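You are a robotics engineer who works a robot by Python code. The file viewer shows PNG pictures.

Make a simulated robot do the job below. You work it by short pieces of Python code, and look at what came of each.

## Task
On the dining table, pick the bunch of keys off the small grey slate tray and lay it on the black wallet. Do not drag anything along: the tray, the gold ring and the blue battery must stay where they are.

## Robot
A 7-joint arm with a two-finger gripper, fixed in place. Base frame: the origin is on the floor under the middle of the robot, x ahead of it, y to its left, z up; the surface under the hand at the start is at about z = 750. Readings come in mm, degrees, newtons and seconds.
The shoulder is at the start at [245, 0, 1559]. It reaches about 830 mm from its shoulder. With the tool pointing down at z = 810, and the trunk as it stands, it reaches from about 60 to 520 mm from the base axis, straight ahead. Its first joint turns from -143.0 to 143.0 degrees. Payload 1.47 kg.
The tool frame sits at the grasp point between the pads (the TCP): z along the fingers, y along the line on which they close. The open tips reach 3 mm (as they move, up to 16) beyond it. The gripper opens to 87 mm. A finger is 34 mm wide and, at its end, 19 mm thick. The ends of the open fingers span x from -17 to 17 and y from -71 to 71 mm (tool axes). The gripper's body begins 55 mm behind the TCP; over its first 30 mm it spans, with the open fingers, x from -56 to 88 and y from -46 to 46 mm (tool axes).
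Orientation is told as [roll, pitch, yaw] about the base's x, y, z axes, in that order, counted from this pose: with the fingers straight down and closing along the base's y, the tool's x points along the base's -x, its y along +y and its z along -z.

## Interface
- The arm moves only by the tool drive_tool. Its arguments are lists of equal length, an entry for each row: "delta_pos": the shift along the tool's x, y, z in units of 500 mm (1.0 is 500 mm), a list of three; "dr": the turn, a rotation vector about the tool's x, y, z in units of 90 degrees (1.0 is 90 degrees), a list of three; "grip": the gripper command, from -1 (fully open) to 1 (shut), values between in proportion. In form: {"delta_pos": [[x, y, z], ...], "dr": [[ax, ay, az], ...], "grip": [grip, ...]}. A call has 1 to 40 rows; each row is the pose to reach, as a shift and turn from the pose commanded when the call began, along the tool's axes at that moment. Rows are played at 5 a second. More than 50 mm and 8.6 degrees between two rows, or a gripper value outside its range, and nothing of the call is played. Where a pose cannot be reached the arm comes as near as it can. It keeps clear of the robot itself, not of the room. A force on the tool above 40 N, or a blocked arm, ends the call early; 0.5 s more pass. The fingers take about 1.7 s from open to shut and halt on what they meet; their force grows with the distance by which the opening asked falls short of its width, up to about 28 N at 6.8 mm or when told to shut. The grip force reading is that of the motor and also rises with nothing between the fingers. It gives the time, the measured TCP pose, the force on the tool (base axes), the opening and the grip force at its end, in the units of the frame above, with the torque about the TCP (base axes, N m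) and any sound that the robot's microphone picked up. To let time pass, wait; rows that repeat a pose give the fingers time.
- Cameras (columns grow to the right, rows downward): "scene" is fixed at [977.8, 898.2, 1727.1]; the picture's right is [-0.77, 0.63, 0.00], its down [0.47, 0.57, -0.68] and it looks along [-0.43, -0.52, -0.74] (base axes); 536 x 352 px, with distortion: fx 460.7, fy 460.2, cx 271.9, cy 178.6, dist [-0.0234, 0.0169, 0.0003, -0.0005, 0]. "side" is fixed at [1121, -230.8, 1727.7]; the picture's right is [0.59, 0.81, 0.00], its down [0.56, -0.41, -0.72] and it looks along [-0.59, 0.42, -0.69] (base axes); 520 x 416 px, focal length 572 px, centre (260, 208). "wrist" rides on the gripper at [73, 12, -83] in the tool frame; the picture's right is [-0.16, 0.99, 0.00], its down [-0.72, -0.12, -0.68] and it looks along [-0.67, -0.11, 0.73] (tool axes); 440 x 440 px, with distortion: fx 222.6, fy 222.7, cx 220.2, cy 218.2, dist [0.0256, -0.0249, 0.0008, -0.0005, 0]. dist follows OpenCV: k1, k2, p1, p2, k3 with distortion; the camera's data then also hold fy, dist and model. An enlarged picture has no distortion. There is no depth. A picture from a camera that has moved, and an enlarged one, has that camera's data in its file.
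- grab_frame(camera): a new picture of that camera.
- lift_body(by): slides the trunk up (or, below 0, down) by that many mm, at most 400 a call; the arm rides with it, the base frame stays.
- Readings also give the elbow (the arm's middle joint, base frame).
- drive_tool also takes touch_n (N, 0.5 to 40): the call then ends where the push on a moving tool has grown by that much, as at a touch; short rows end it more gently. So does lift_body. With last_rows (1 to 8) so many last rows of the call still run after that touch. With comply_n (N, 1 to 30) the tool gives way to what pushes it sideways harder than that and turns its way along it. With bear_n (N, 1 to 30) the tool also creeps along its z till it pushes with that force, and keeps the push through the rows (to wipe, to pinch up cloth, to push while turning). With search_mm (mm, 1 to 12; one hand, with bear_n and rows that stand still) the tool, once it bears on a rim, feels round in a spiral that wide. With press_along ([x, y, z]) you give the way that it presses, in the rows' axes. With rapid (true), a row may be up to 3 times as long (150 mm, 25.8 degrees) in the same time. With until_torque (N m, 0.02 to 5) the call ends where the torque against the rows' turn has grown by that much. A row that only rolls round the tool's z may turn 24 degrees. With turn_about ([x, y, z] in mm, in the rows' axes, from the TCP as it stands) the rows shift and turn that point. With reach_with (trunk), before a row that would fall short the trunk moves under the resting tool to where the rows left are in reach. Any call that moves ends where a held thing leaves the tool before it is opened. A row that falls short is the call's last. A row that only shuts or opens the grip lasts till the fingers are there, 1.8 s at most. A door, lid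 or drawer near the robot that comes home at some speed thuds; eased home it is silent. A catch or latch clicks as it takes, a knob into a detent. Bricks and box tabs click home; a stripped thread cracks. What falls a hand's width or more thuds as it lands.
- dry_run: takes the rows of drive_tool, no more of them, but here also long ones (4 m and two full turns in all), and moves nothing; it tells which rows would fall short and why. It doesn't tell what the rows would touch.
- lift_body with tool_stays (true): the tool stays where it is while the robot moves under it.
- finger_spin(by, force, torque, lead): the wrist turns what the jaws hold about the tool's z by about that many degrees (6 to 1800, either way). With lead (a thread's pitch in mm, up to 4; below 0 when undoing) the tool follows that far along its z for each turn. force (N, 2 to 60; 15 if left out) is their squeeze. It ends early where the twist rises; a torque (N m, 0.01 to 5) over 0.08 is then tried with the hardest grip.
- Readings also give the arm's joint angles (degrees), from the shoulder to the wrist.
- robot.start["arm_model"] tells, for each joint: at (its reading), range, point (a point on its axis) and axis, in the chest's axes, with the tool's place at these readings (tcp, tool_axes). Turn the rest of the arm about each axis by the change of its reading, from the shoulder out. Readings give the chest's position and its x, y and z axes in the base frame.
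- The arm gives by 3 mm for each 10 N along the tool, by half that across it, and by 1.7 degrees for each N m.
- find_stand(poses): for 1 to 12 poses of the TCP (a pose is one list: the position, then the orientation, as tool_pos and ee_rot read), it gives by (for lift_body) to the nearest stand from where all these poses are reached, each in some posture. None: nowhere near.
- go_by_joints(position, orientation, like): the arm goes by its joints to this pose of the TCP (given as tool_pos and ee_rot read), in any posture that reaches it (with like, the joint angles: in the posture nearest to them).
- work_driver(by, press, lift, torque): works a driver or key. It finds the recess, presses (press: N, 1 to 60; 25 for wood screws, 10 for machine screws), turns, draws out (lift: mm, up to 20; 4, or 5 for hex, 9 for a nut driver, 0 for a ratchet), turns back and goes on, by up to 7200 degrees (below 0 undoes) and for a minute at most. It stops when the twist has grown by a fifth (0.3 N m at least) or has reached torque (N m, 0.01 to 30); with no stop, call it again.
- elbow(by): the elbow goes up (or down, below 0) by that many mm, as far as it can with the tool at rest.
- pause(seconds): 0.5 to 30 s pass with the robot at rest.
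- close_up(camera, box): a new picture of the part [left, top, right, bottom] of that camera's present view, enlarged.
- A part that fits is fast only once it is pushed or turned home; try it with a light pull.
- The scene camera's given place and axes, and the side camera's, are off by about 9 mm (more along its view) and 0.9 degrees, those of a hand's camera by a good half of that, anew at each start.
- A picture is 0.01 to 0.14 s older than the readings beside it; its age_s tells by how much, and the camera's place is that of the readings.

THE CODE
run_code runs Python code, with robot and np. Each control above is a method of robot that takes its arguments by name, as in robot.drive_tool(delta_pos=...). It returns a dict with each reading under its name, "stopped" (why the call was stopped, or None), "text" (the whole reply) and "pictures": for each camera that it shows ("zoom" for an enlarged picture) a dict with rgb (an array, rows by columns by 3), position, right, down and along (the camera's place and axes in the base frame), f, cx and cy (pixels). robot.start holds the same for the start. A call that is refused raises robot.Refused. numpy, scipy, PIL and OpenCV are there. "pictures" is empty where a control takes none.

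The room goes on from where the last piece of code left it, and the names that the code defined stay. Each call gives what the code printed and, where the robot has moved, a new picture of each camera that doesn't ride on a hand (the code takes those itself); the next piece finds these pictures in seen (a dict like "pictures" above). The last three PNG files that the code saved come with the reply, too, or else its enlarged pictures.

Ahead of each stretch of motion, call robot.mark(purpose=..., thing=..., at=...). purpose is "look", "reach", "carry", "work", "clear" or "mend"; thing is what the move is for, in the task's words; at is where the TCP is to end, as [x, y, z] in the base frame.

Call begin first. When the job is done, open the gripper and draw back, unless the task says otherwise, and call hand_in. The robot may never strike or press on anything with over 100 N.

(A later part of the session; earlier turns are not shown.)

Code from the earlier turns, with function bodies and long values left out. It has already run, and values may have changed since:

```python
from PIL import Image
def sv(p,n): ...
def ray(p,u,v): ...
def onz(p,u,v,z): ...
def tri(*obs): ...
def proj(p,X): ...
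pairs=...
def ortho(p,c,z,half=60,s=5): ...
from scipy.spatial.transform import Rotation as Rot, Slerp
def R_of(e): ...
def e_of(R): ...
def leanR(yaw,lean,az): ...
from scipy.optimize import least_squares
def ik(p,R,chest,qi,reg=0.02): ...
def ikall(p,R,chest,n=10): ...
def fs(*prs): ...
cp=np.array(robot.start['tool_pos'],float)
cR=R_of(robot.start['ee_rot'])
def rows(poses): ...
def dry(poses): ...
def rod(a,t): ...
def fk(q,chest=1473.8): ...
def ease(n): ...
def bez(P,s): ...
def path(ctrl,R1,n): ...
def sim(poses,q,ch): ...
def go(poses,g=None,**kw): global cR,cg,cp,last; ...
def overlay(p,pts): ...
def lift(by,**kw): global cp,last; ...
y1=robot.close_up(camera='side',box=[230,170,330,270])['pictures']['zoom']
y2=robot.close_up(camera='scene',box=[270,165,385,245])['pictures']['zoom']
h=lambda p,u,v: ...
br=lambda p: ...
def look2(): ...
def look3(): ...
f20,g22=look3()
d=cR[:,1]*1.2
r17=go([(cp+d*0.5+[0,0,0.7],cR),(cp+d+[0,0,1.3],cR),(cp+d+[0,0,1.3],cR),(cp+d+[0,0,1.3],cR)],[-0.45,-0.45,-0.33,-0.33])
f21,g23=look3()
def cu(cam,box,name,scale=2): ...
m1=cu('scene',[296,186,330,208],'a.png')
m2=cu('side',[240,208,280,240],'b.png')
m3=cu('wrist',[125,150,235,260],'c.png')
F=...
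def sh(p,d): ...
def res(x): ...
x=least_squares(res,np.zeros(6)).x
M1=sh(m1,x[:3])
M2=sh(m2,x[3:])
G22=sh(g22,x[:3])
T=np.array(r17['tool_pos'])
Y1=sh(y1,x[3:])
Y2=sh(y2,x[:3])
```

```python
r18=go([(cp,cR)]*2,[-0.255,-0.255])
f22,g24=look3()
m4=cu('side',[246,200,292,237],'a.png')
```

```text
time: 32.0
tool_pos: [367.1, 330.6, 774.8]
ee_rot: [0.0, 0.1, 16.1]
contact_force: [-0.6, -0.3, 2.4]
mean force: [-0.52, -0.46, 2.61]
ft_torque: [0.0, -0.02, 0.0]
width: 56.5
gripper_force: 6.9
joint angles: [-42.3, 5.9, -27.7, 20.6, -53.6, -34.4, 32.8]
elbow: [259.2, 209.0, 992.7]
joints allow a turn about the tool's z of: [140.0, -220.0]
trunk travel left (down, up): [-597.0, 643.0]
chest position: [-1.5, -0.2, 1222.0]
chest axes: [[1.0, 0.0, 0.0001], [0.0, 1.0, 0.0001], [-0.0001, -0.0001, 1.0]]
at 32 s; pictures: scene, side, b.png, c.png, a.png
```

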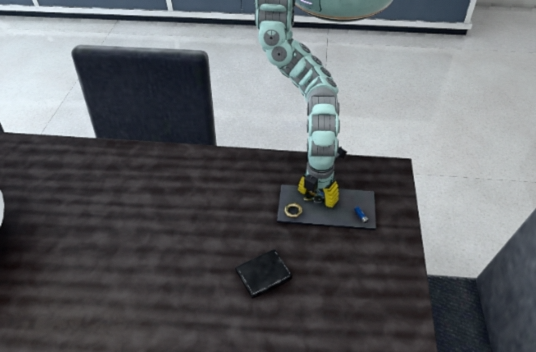

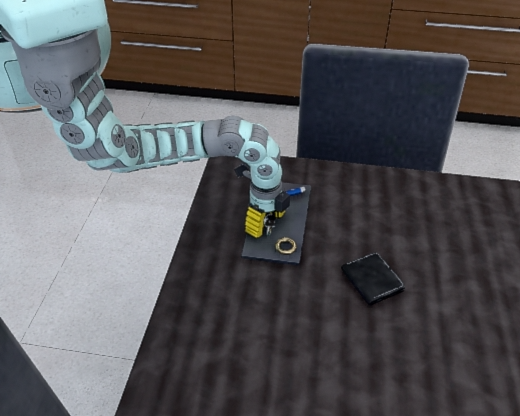

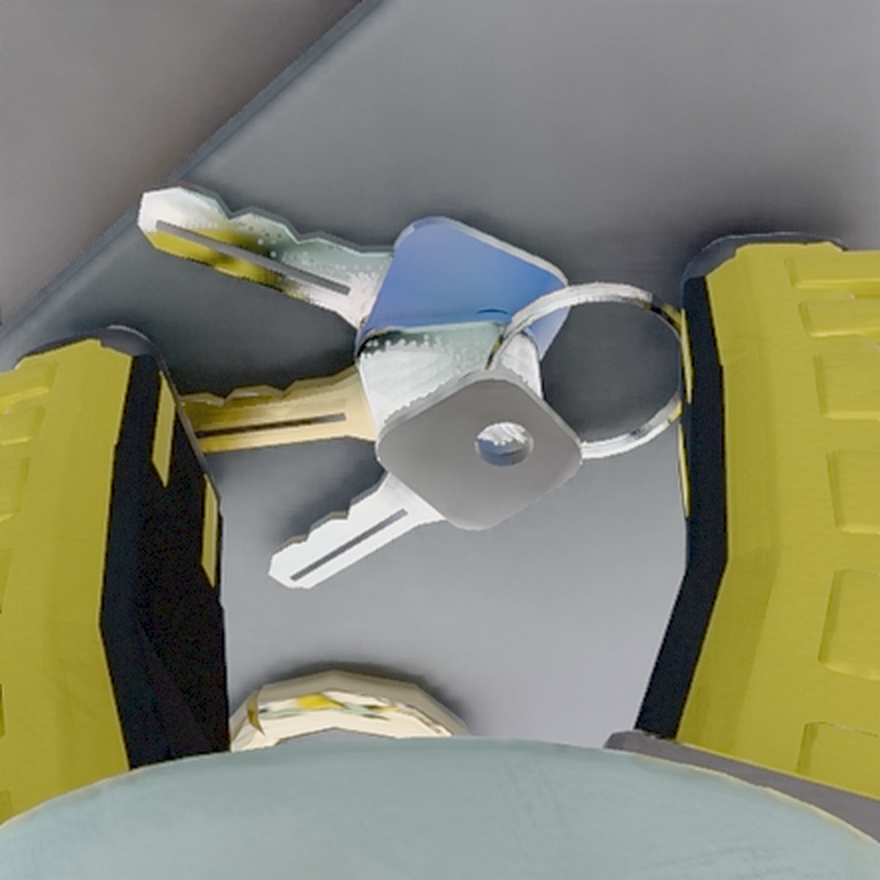

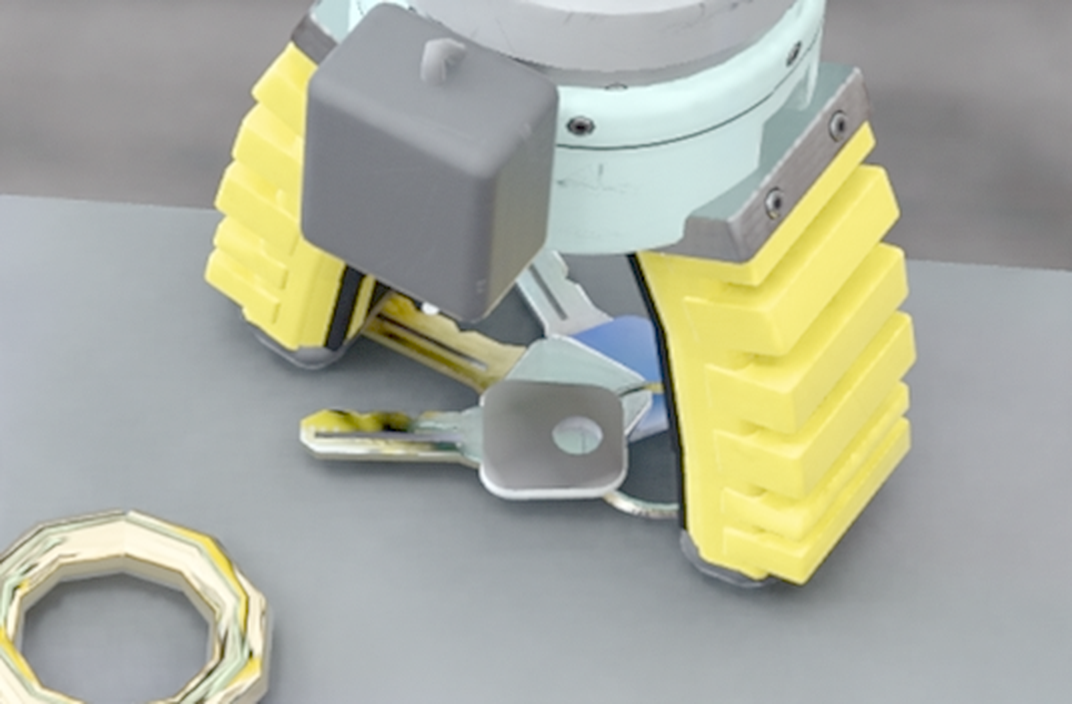

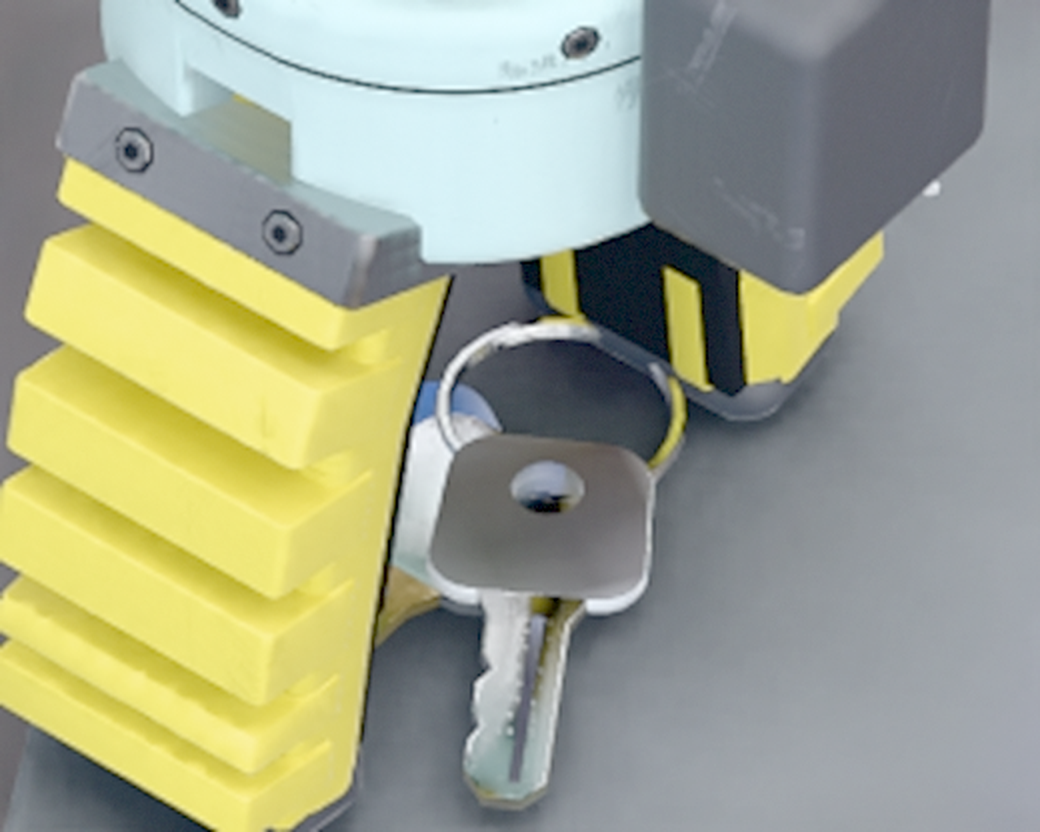

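```python
robot.mark(purpose='carry',thing='bunch of keys',at=[630,420,792])
r19=go([(cp+[0,0,z],cR) for z in (0.7,2,4.5,8,12)])
f23,g25=look3()
m5=cu('side',[246,196,292,233],'a.png')
```

```text
time: 33.1
tool_pos: [366.6, 331.3, 780.6]
ee_rot: [0.0, 0.0, 16.1]
contact_force: [-0.6, 0.4, -0.3]
ft_torque: [-0.05, -0.02, 0.0]
width: 55.2
gripper_force: 4.5
joint angles: [-43.4, 5.9, -27.9, 21.2, -54.5, -34.9, 31.8]
elbow: [257.6, 206.9, 993.9]
joints allow a turn about the tool's z of: [140.0, -210.0]
trunk travel left (down, up): [-597.0, 643.0]
chest position: [-1.6, -0.3, 1222.0]
chest axes: [[1.0, 0.0, 0.0], [0.0, 1.0, 0.0], [0.0, 0.0, 1.0]]
stopped in row 5: the held thing left the tool; the commanded pose is now the measured one
at 33 s; pictures: scene, side, b.png, c.png, a.png
```

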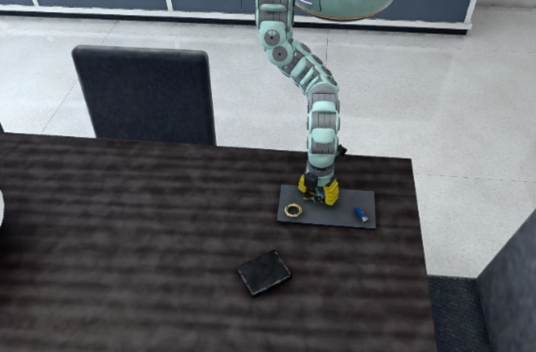

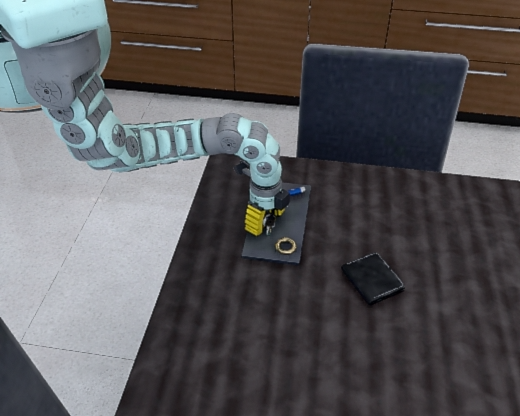

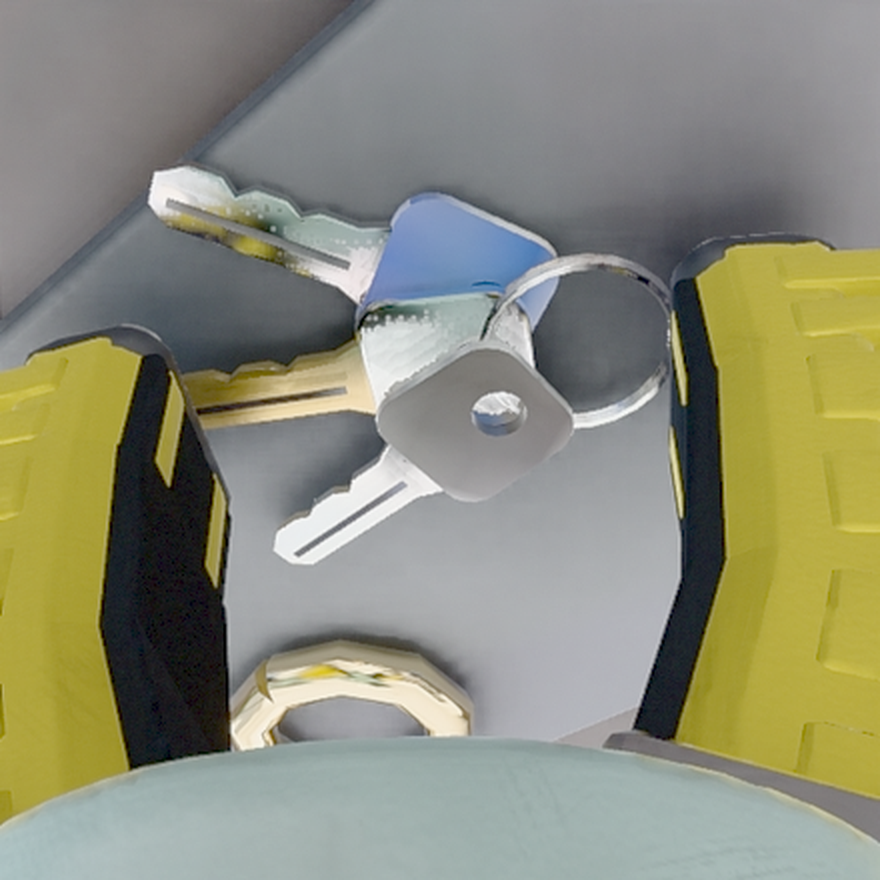

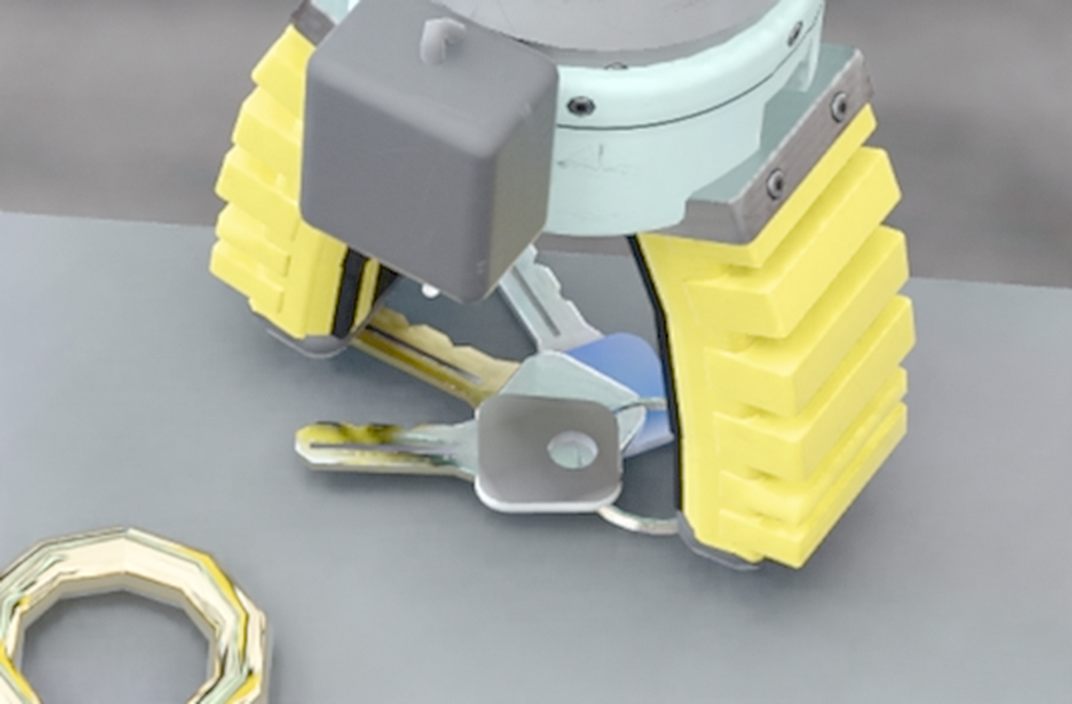

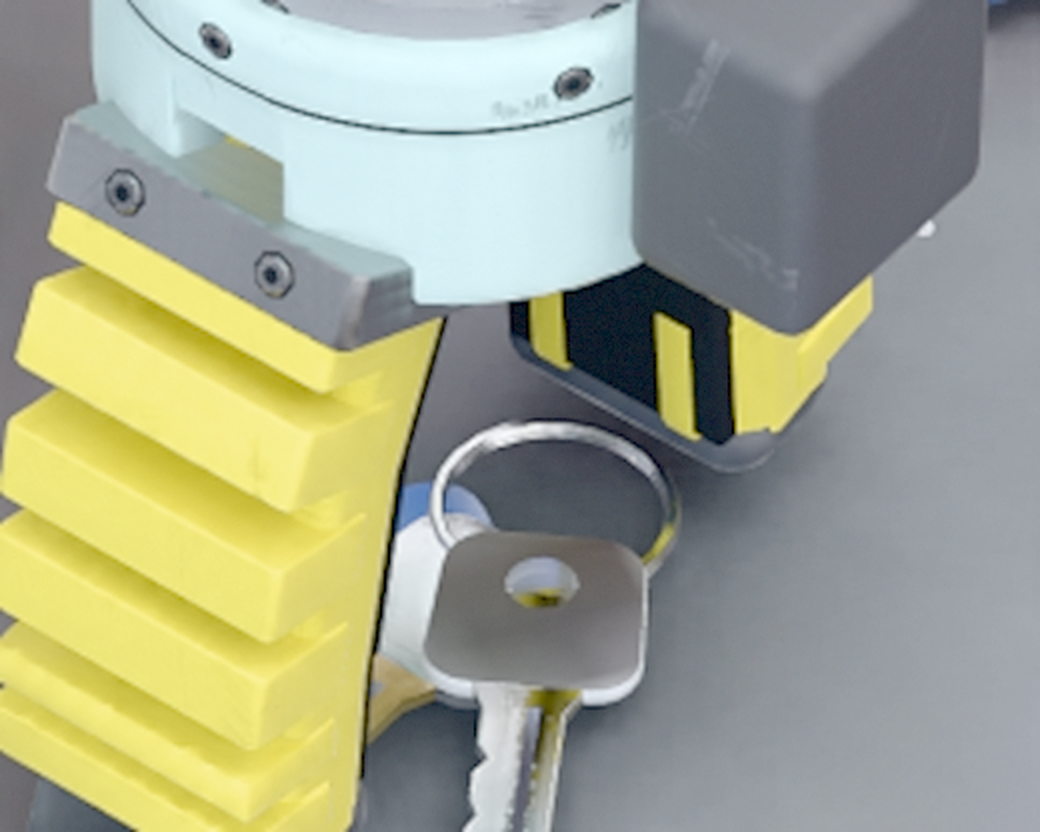

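```python
robot.mark(purpose='mend',thing='bunch of keys',at=[359.7,317.6,771])
Rg=leanR(-43,4.2,47)
ss=np.r_[0.02,0.08,np.linspace(0.19,0.93,7),1.0]
sl=Slerp([0,1],Rot.from_matrix([cR,Rg]))
zz=[785,788,789,789,789,788,787,786,784,781]
P=[(np.r_[cp[:2]+(np.array([359.7,317.6])-cp[:2])*s,z],sl(s).as_matrix()) for s,z in zip(ss,zz)]
t=dry(P);print(t)
def st(X): return np.array([X[0]*.682+X[1]*.7314,-X[0]*.7314+X[1]*.682,X[2]])
if t.startswith('every'):
    r20=go(P,[-0.255,-0.36,-0.49]+[-0.49]*7)
    f24,g26=look3()
    Image.fromarray(np.hstack([ortho(f24,(362,322),760,50,7),ortho(f24,(362,322),766,50,7)])).save('a.png')
    m6=cu('side',[236,196,300,247],'c.png');print(st(r20['tool_pos']))
```

```text
every row is in reach
time: 35.5
tool_pos: [359.8, 315.9, 781.4]
ee_rot: [4.2, 0.2, -43.1]
contact_force: [0.0, -0.3, 0.0]
ft_torque: [0.0, 0.01, -0.03]
width: 66.6
gripper_force: 3.0
joint angles: [-48.4, 3.6, -29.7, 24.1, -60.1, -33.3, 85.9]
elbow: [233.9, 194.5, 993.9]
joints allow a turn about the tool's z of: [80.0, -270.0]
trunk travel left (down, up): [-597.0, 643.0]
chest position: [-1.7, -0.4, 1221.9]
chest axes: [[1.0, 0.0, -0.0002], [0.0, 1.0, -0.0002], [0.0002, 0.0002, 1.0]]
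[476.4 -47.7 781.4]
at 36 s; pictures: scene, side, b.png, a.png, c.png
```

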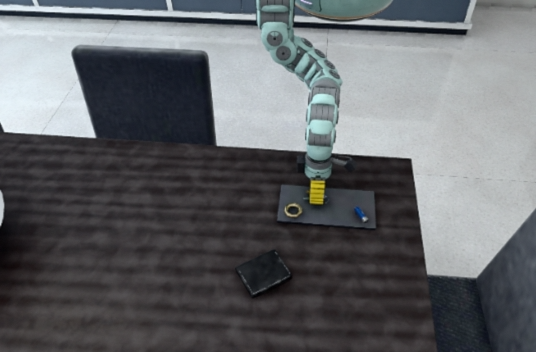

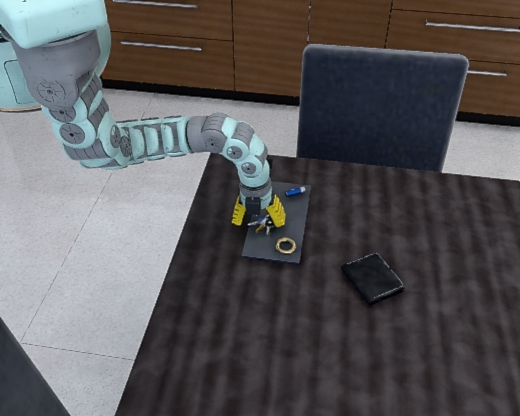

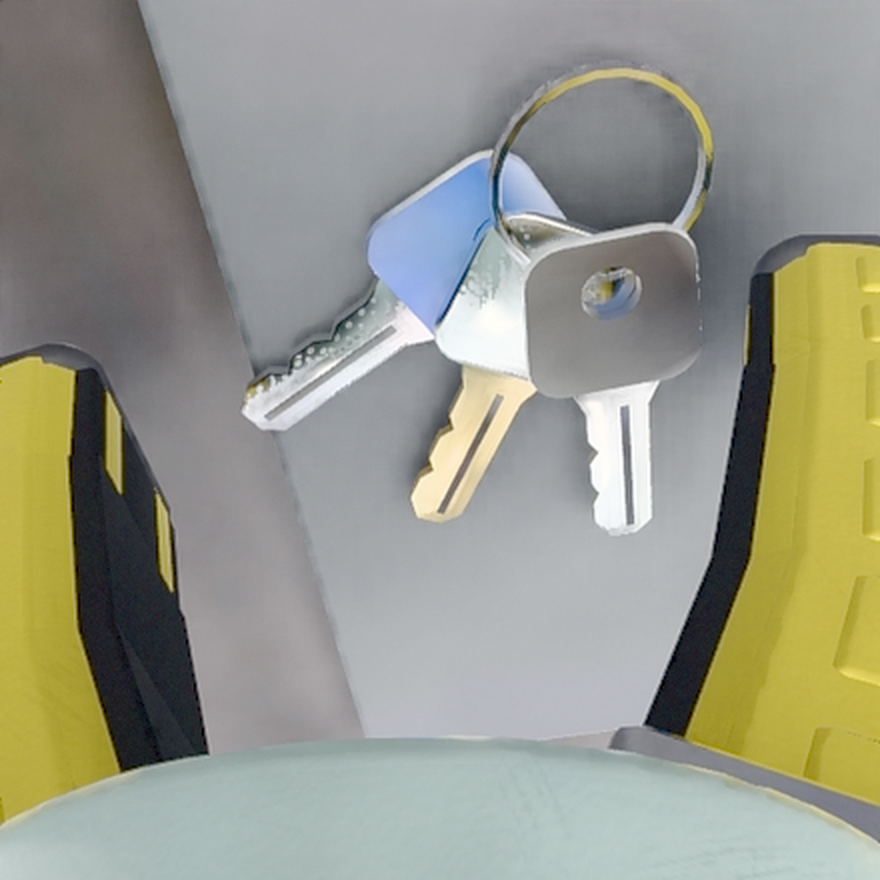

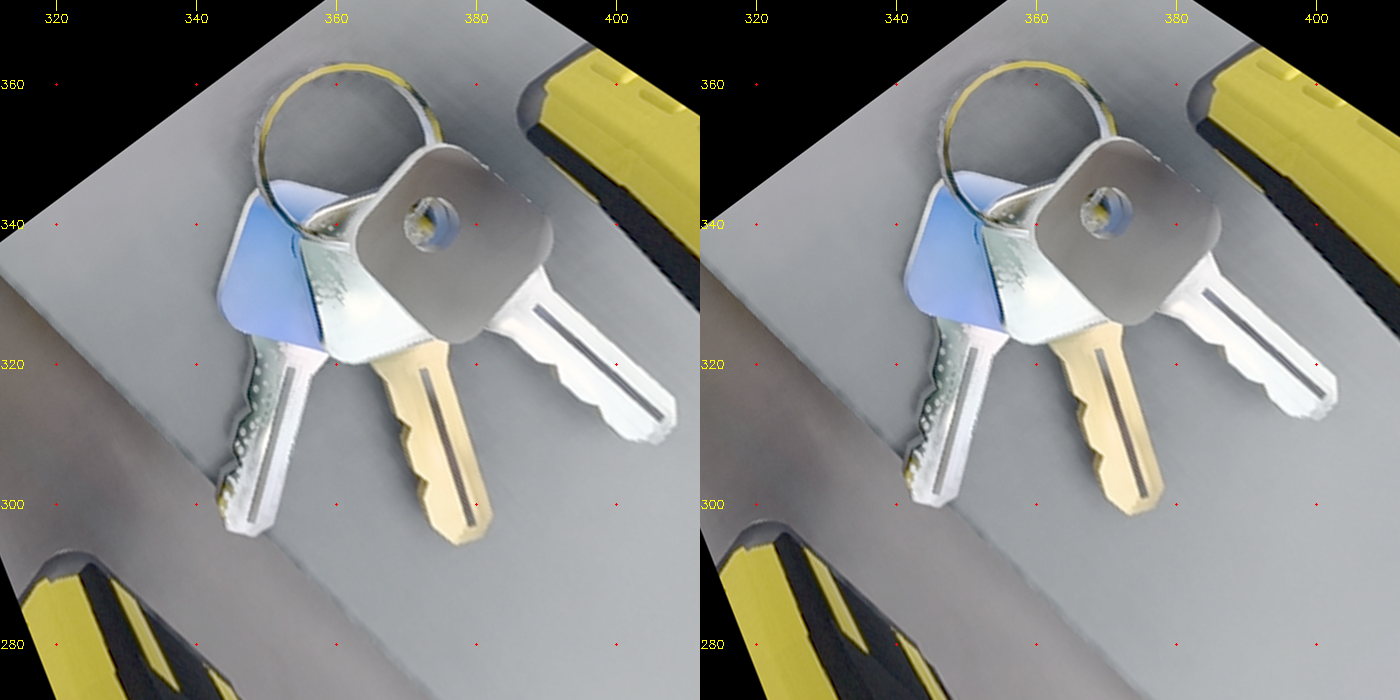

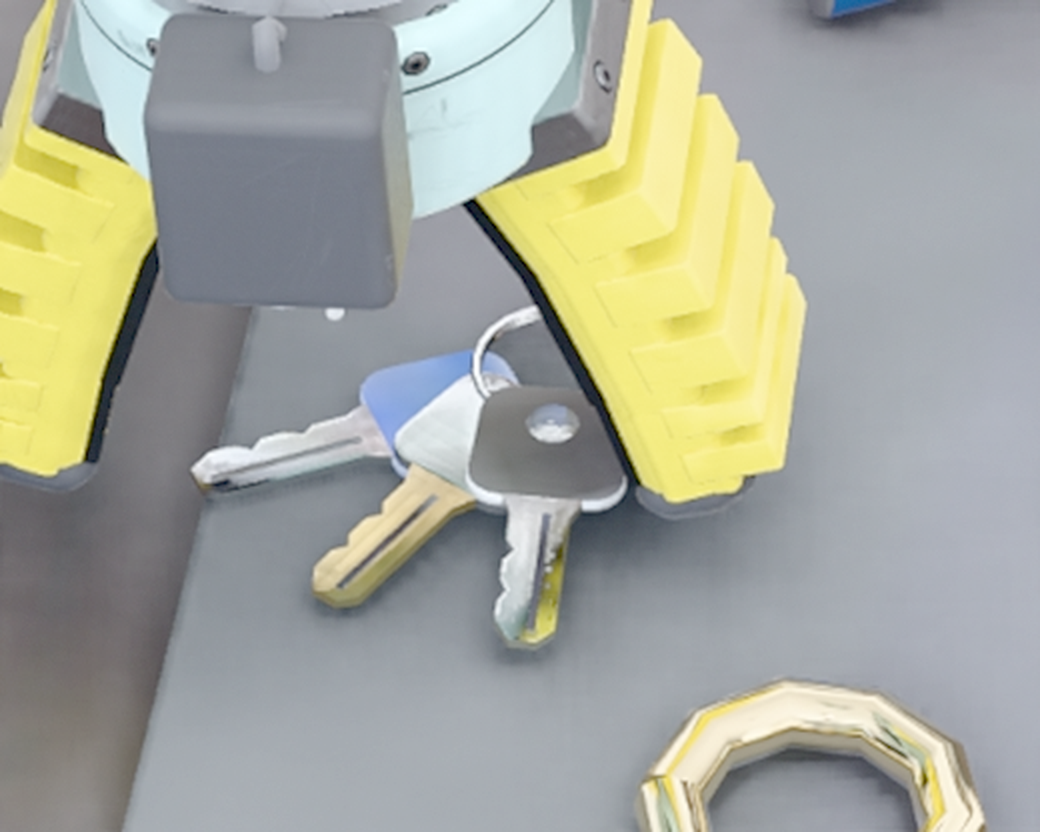

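```python
zs=[778,775,772.5,771]+list(np.arange(770.2,764,-0.7))
r21=go([((359.7,317.6,z),Rg) for z in zs],touch_n=2.5)
f25,g27=look3()
Image.fromarray(np.hstack([ortho(f25,(362,322),760,50,7),ortho(f25,(362,322),766,50,7)])).save('a.png')
m7=cu('side',[230,196,294,247],'c.png');print(st(r21['tool_pos']))
```

```text
time: 38.3
tool_pos: [360.0, 315.3, 769.1]
ee_rot: [4.1, 0.2, -43.0]
contact_force: [1.0, 0.3, 0.7]
ft_torque: [0.04, -0.02, -0.01]
width: 66.6
gripper_force: 3.1
joint angles: [-46.5, 3.3, -29.3, 23.3, -58.7, -32.4, 86.8]
elbow: [229.5, 191.8, 987.8]
joints allow a turn about the tool's z of: [80.0, -310.0]
trunk travel left (down, up): [-597.0, 643.0]
chest position: [-1.6, -0.3, 1221.9]
chest axes: [[1.0, 0.0, 0.0], [0.0, 1.0, 0.0], [0.0, 0.0, 1.0]]
stopped in row 11: the force on the tool changed by as much as was asked; the commanded pose now lies on the row's line, as far along as the tool got
[476.1 -48.3 769.1]
at 38 s; pictures: scene, side, b.png, a.png, c.png
```

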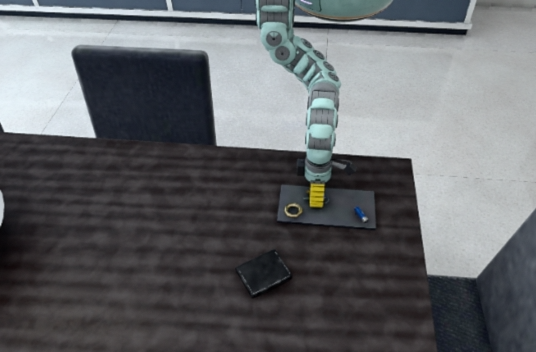

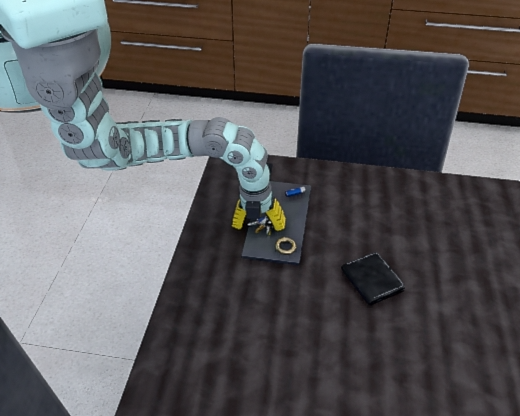

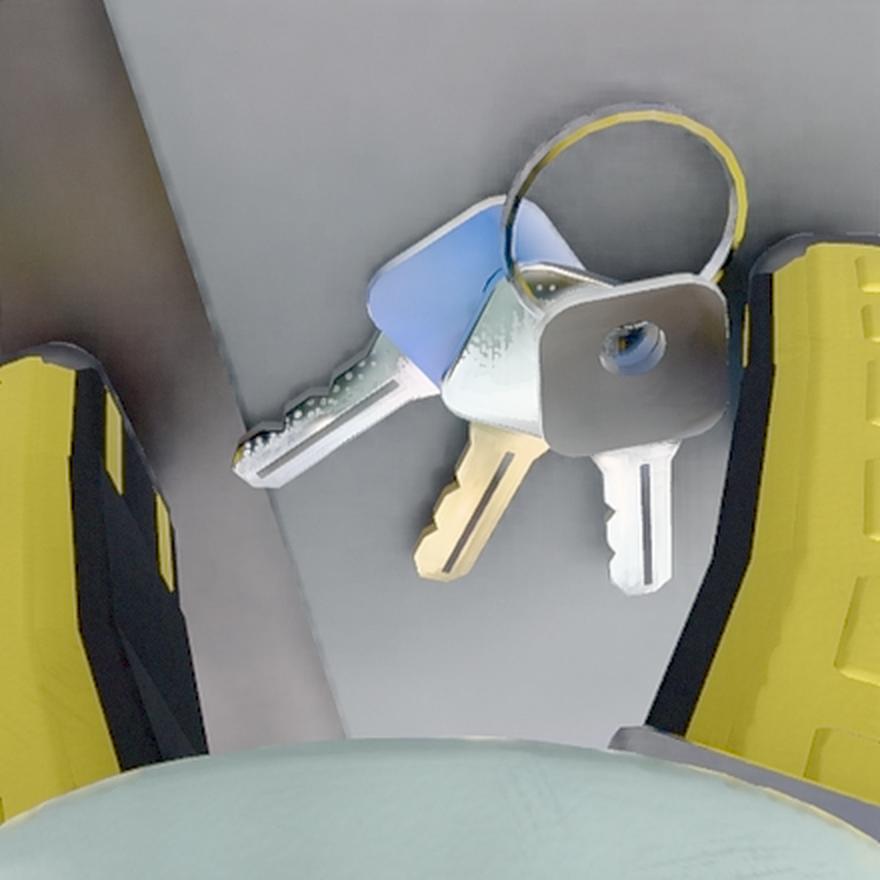

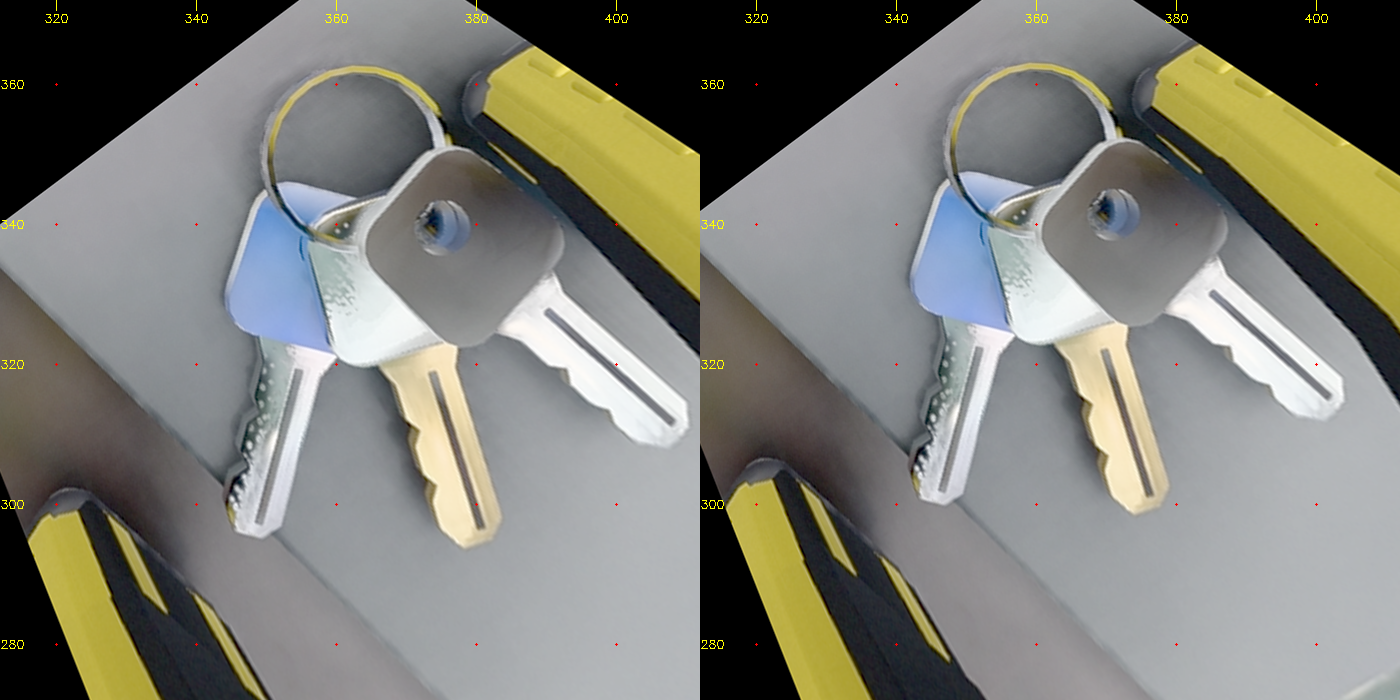

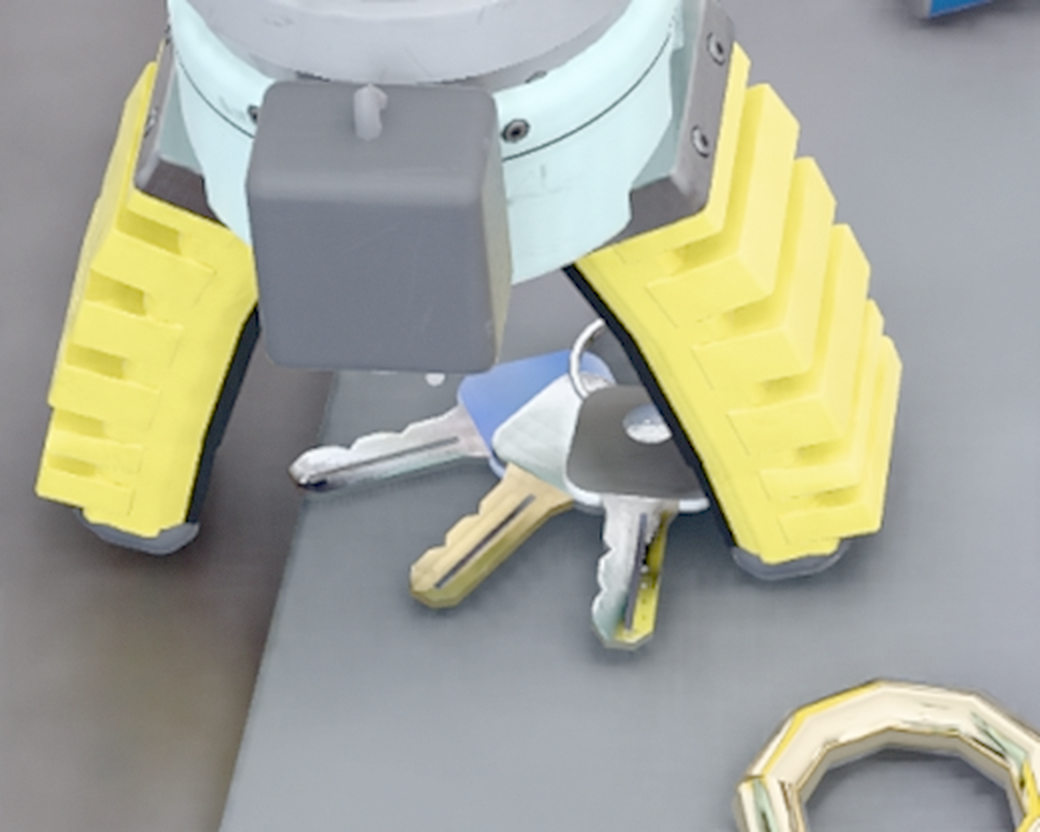

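```python
r22=go([(cp+[0,0,z],cR) for z in (0.3,0.8,1.4,1.8,1.8)],[-0.42,-0.35,-0.275,-0.275,-0.275])
f26,g28=look3()
m8=cu('side',[230,196,294,247],'c.png');print(st(r22['tool_pos']))
```

```text
time: 40.4
tool_pos: [360.6, 316.7, 770.9]
ee_rot: [4.4, 0.0, -42.9]
contact_force: [1.4, 1.2, 1.7]
ft_torque: [0.07, -0.1, 0.0]
width: 57.8
gripper_force: 5.3
joint angles: [-46.9, 3.3, -29.3, 23.4, -59.0, -32.5, 86.7]
elbow: [231.0, 191.4, 988.7]
joints allow a turn about the tool's z of: [80.0, -310.0]
trunk travel left (down, up): [-597.0, 643.0]
chest position: [-1.4, 0.0, 1221.9]
chest axes: [[1.0, 0.0, 0.0004], [0.0, 1.0, 0.0004], [-0.0004, -0.0004, 1.0]]
[477.6 -47.8 770.9]
at 40 s; pictures: scene, side, b.png, c.png
```

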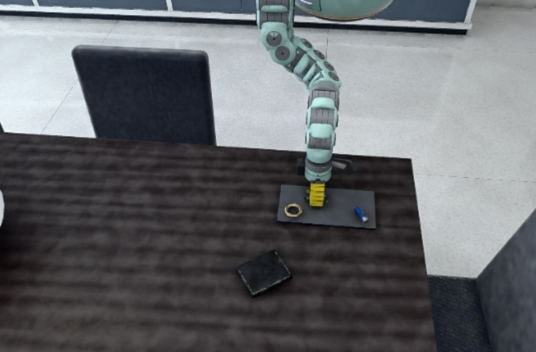

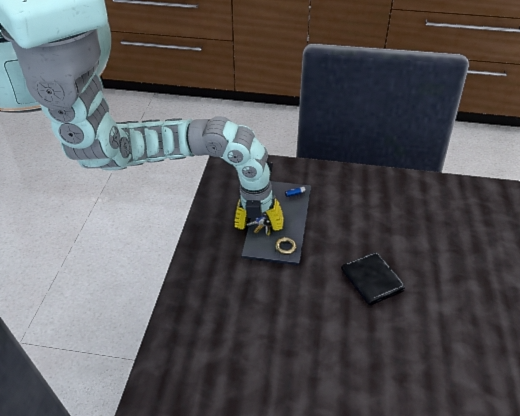

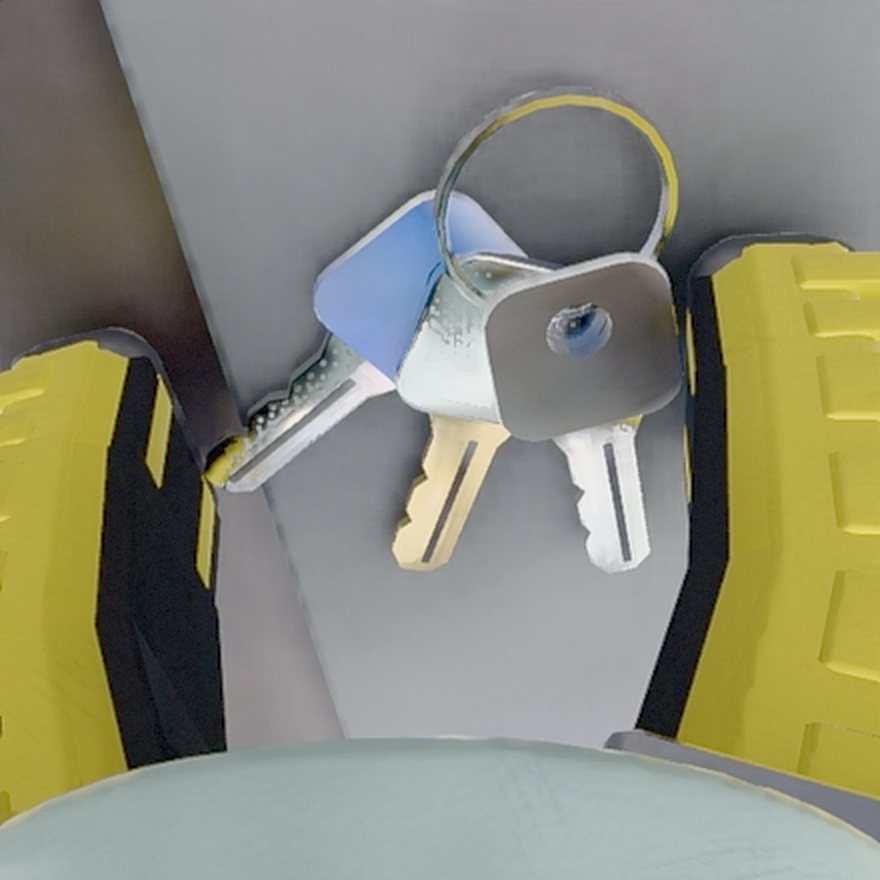

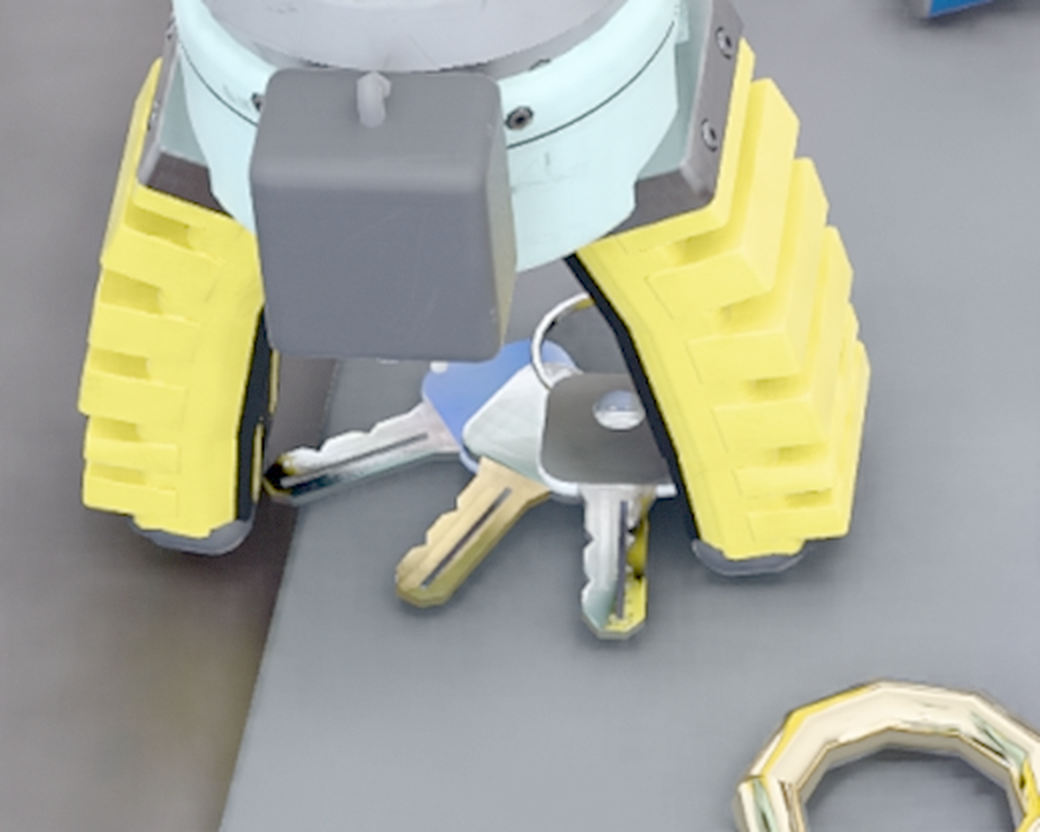

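```python
d=-0.8*np.array([.682,.7314,0])+[0,0,0.3]
r23=go([(cp+d,cR)]*3,[-0.275,-0.19,-0.19])
f27,g29=look3()
m9=cu('side',[230,196,294,247],'c.png');print(st(r23['tool_pos']))
```

```text
time: 41.5
tool_pos: [359.9, 316.3, 771.5]
ee_rot: [4.1, 0.0, -43.0]
contact_force: [1.1, 0.7, 3.1]
mean force: [1.35, 0.18, 2.09]
ft_torque: [0.02, -0.01, -0.01]
width: 54.7
gripper_force: 9.0
joint angles: [-47.1, 3.3, -29.4, 23.4, -59.2, -32.6, 86.9]
elbow: [231.6, 189.4, 986.2]
joints allow a turn about the tool's z of: [80.0, -310.0]
trunk travel left (down, up): [-597.0, 643.0]
chest position: [-1.3, -0.2, 1222.0]
chest axes: [[1.0, 0.0, 0.0005], [0.0, 1.0, 0.0002], [-0.0005, -0.0002, 1.0]]
[476.8 -47.5 771.5]
at 42 s; pictures: scene, side, b.png, c.png
```

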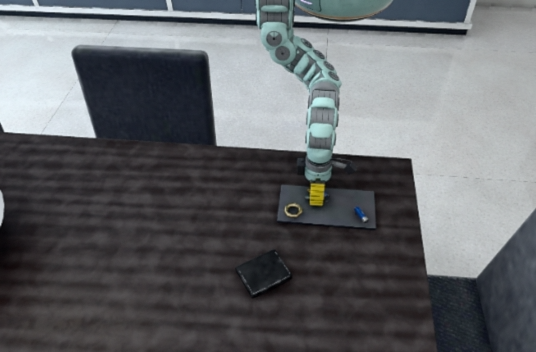

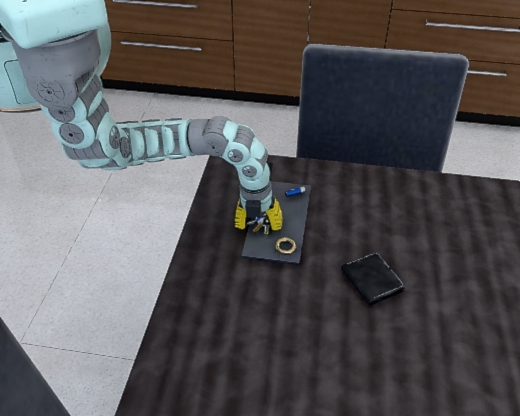

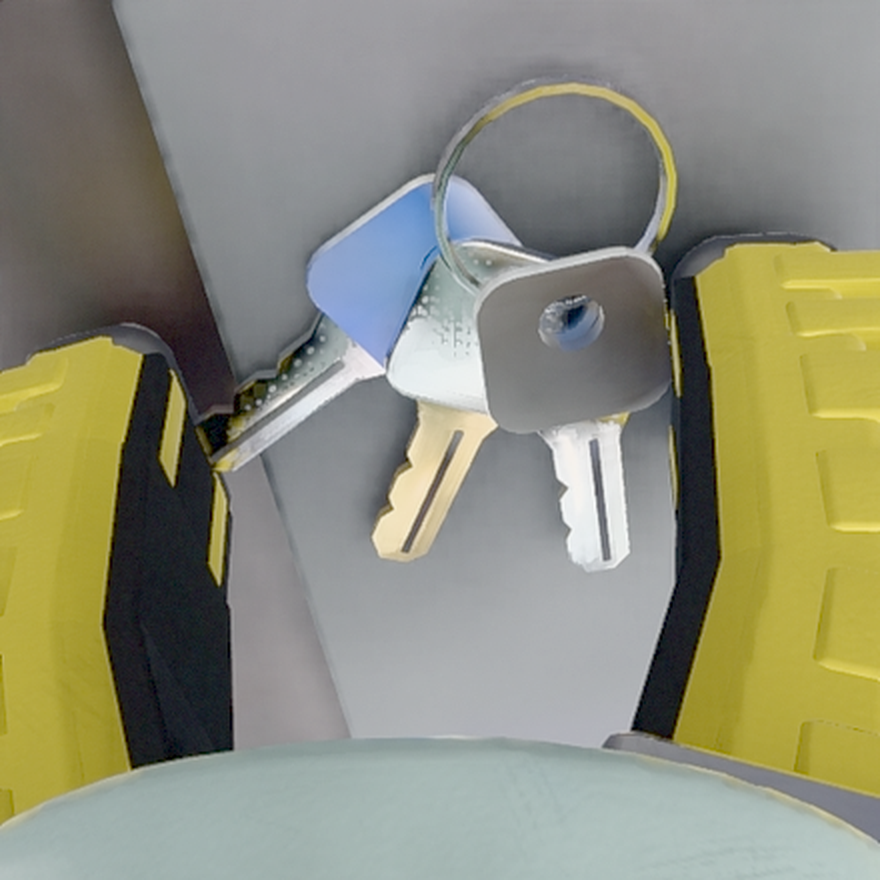

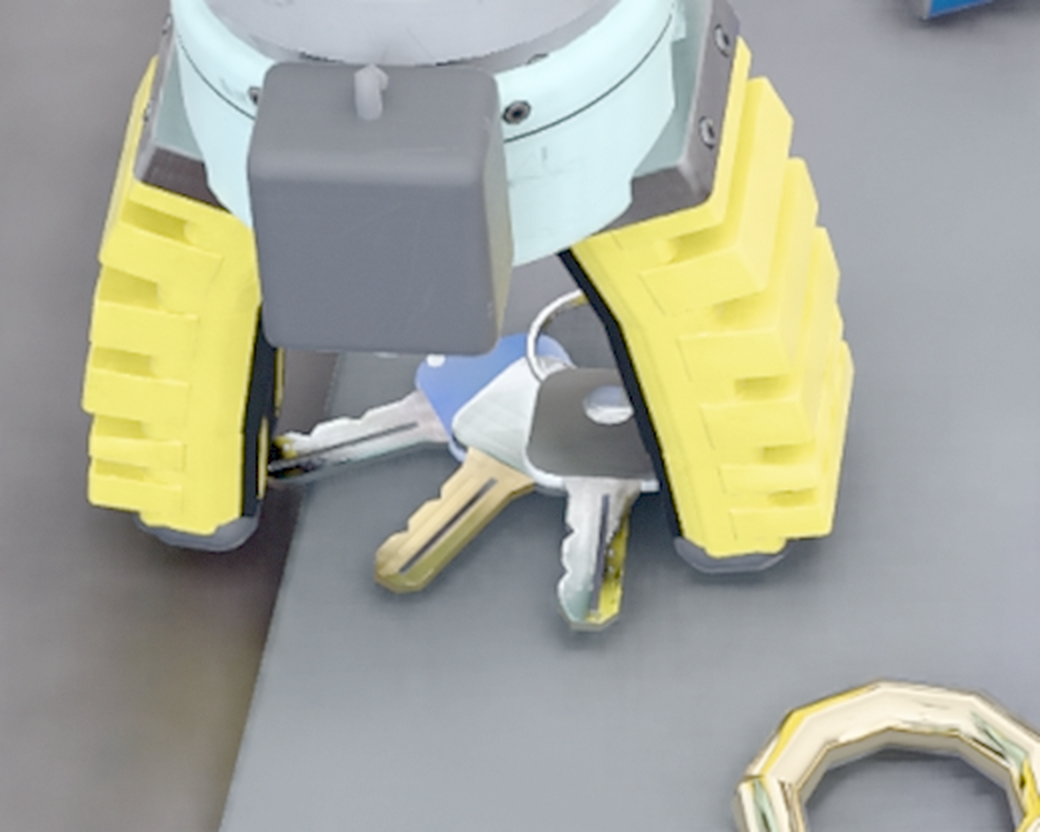

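```python
robot.mark(purpose='carry',thing='bunch of keys',at=[630,420,790])
r24=go([(cp+[0,0,z],cR) for z in (1,2.5,5,8.5,13,18)])
f28,g30=look3()
m10=cu('side',[230,190,294,241],'c.png');print(st(r24['tool_pos']))
```

```text
time: 42.8
tool_pos: [358.8, 317.1, 782.8]
ee_rot: [4.1, 0.1, -43.0]
contact_force: [0.6, -0.5, 0.0]
ft_torque: [0.03, 0.04, -0.01]
width: 52.4
gripper_force: 3.7
joint angles: [-49.0, 3.7, -29.7, 24.3, -60.4, -33.4, 85.8]
elbow: [228.9, 193.0, 993.1]
joints allow a turn about the tool's z of: [80.0, -270.0]
trunk travel left (down, up): [-597.0, 643.0]
chest position: [-1.6, -0.3, 1221.9]
chest axes: [[1.0, 0.0, 0.0], [0.0, 1.0, 0.0], [0.0, 0.0, 1.0]]
stopped in row 5: the held thing left the tool; the commanded pose is now the measured one
[476.6 -46.2 782.8]
at 43 s; pictures: scene, side, b.png, c.png
```

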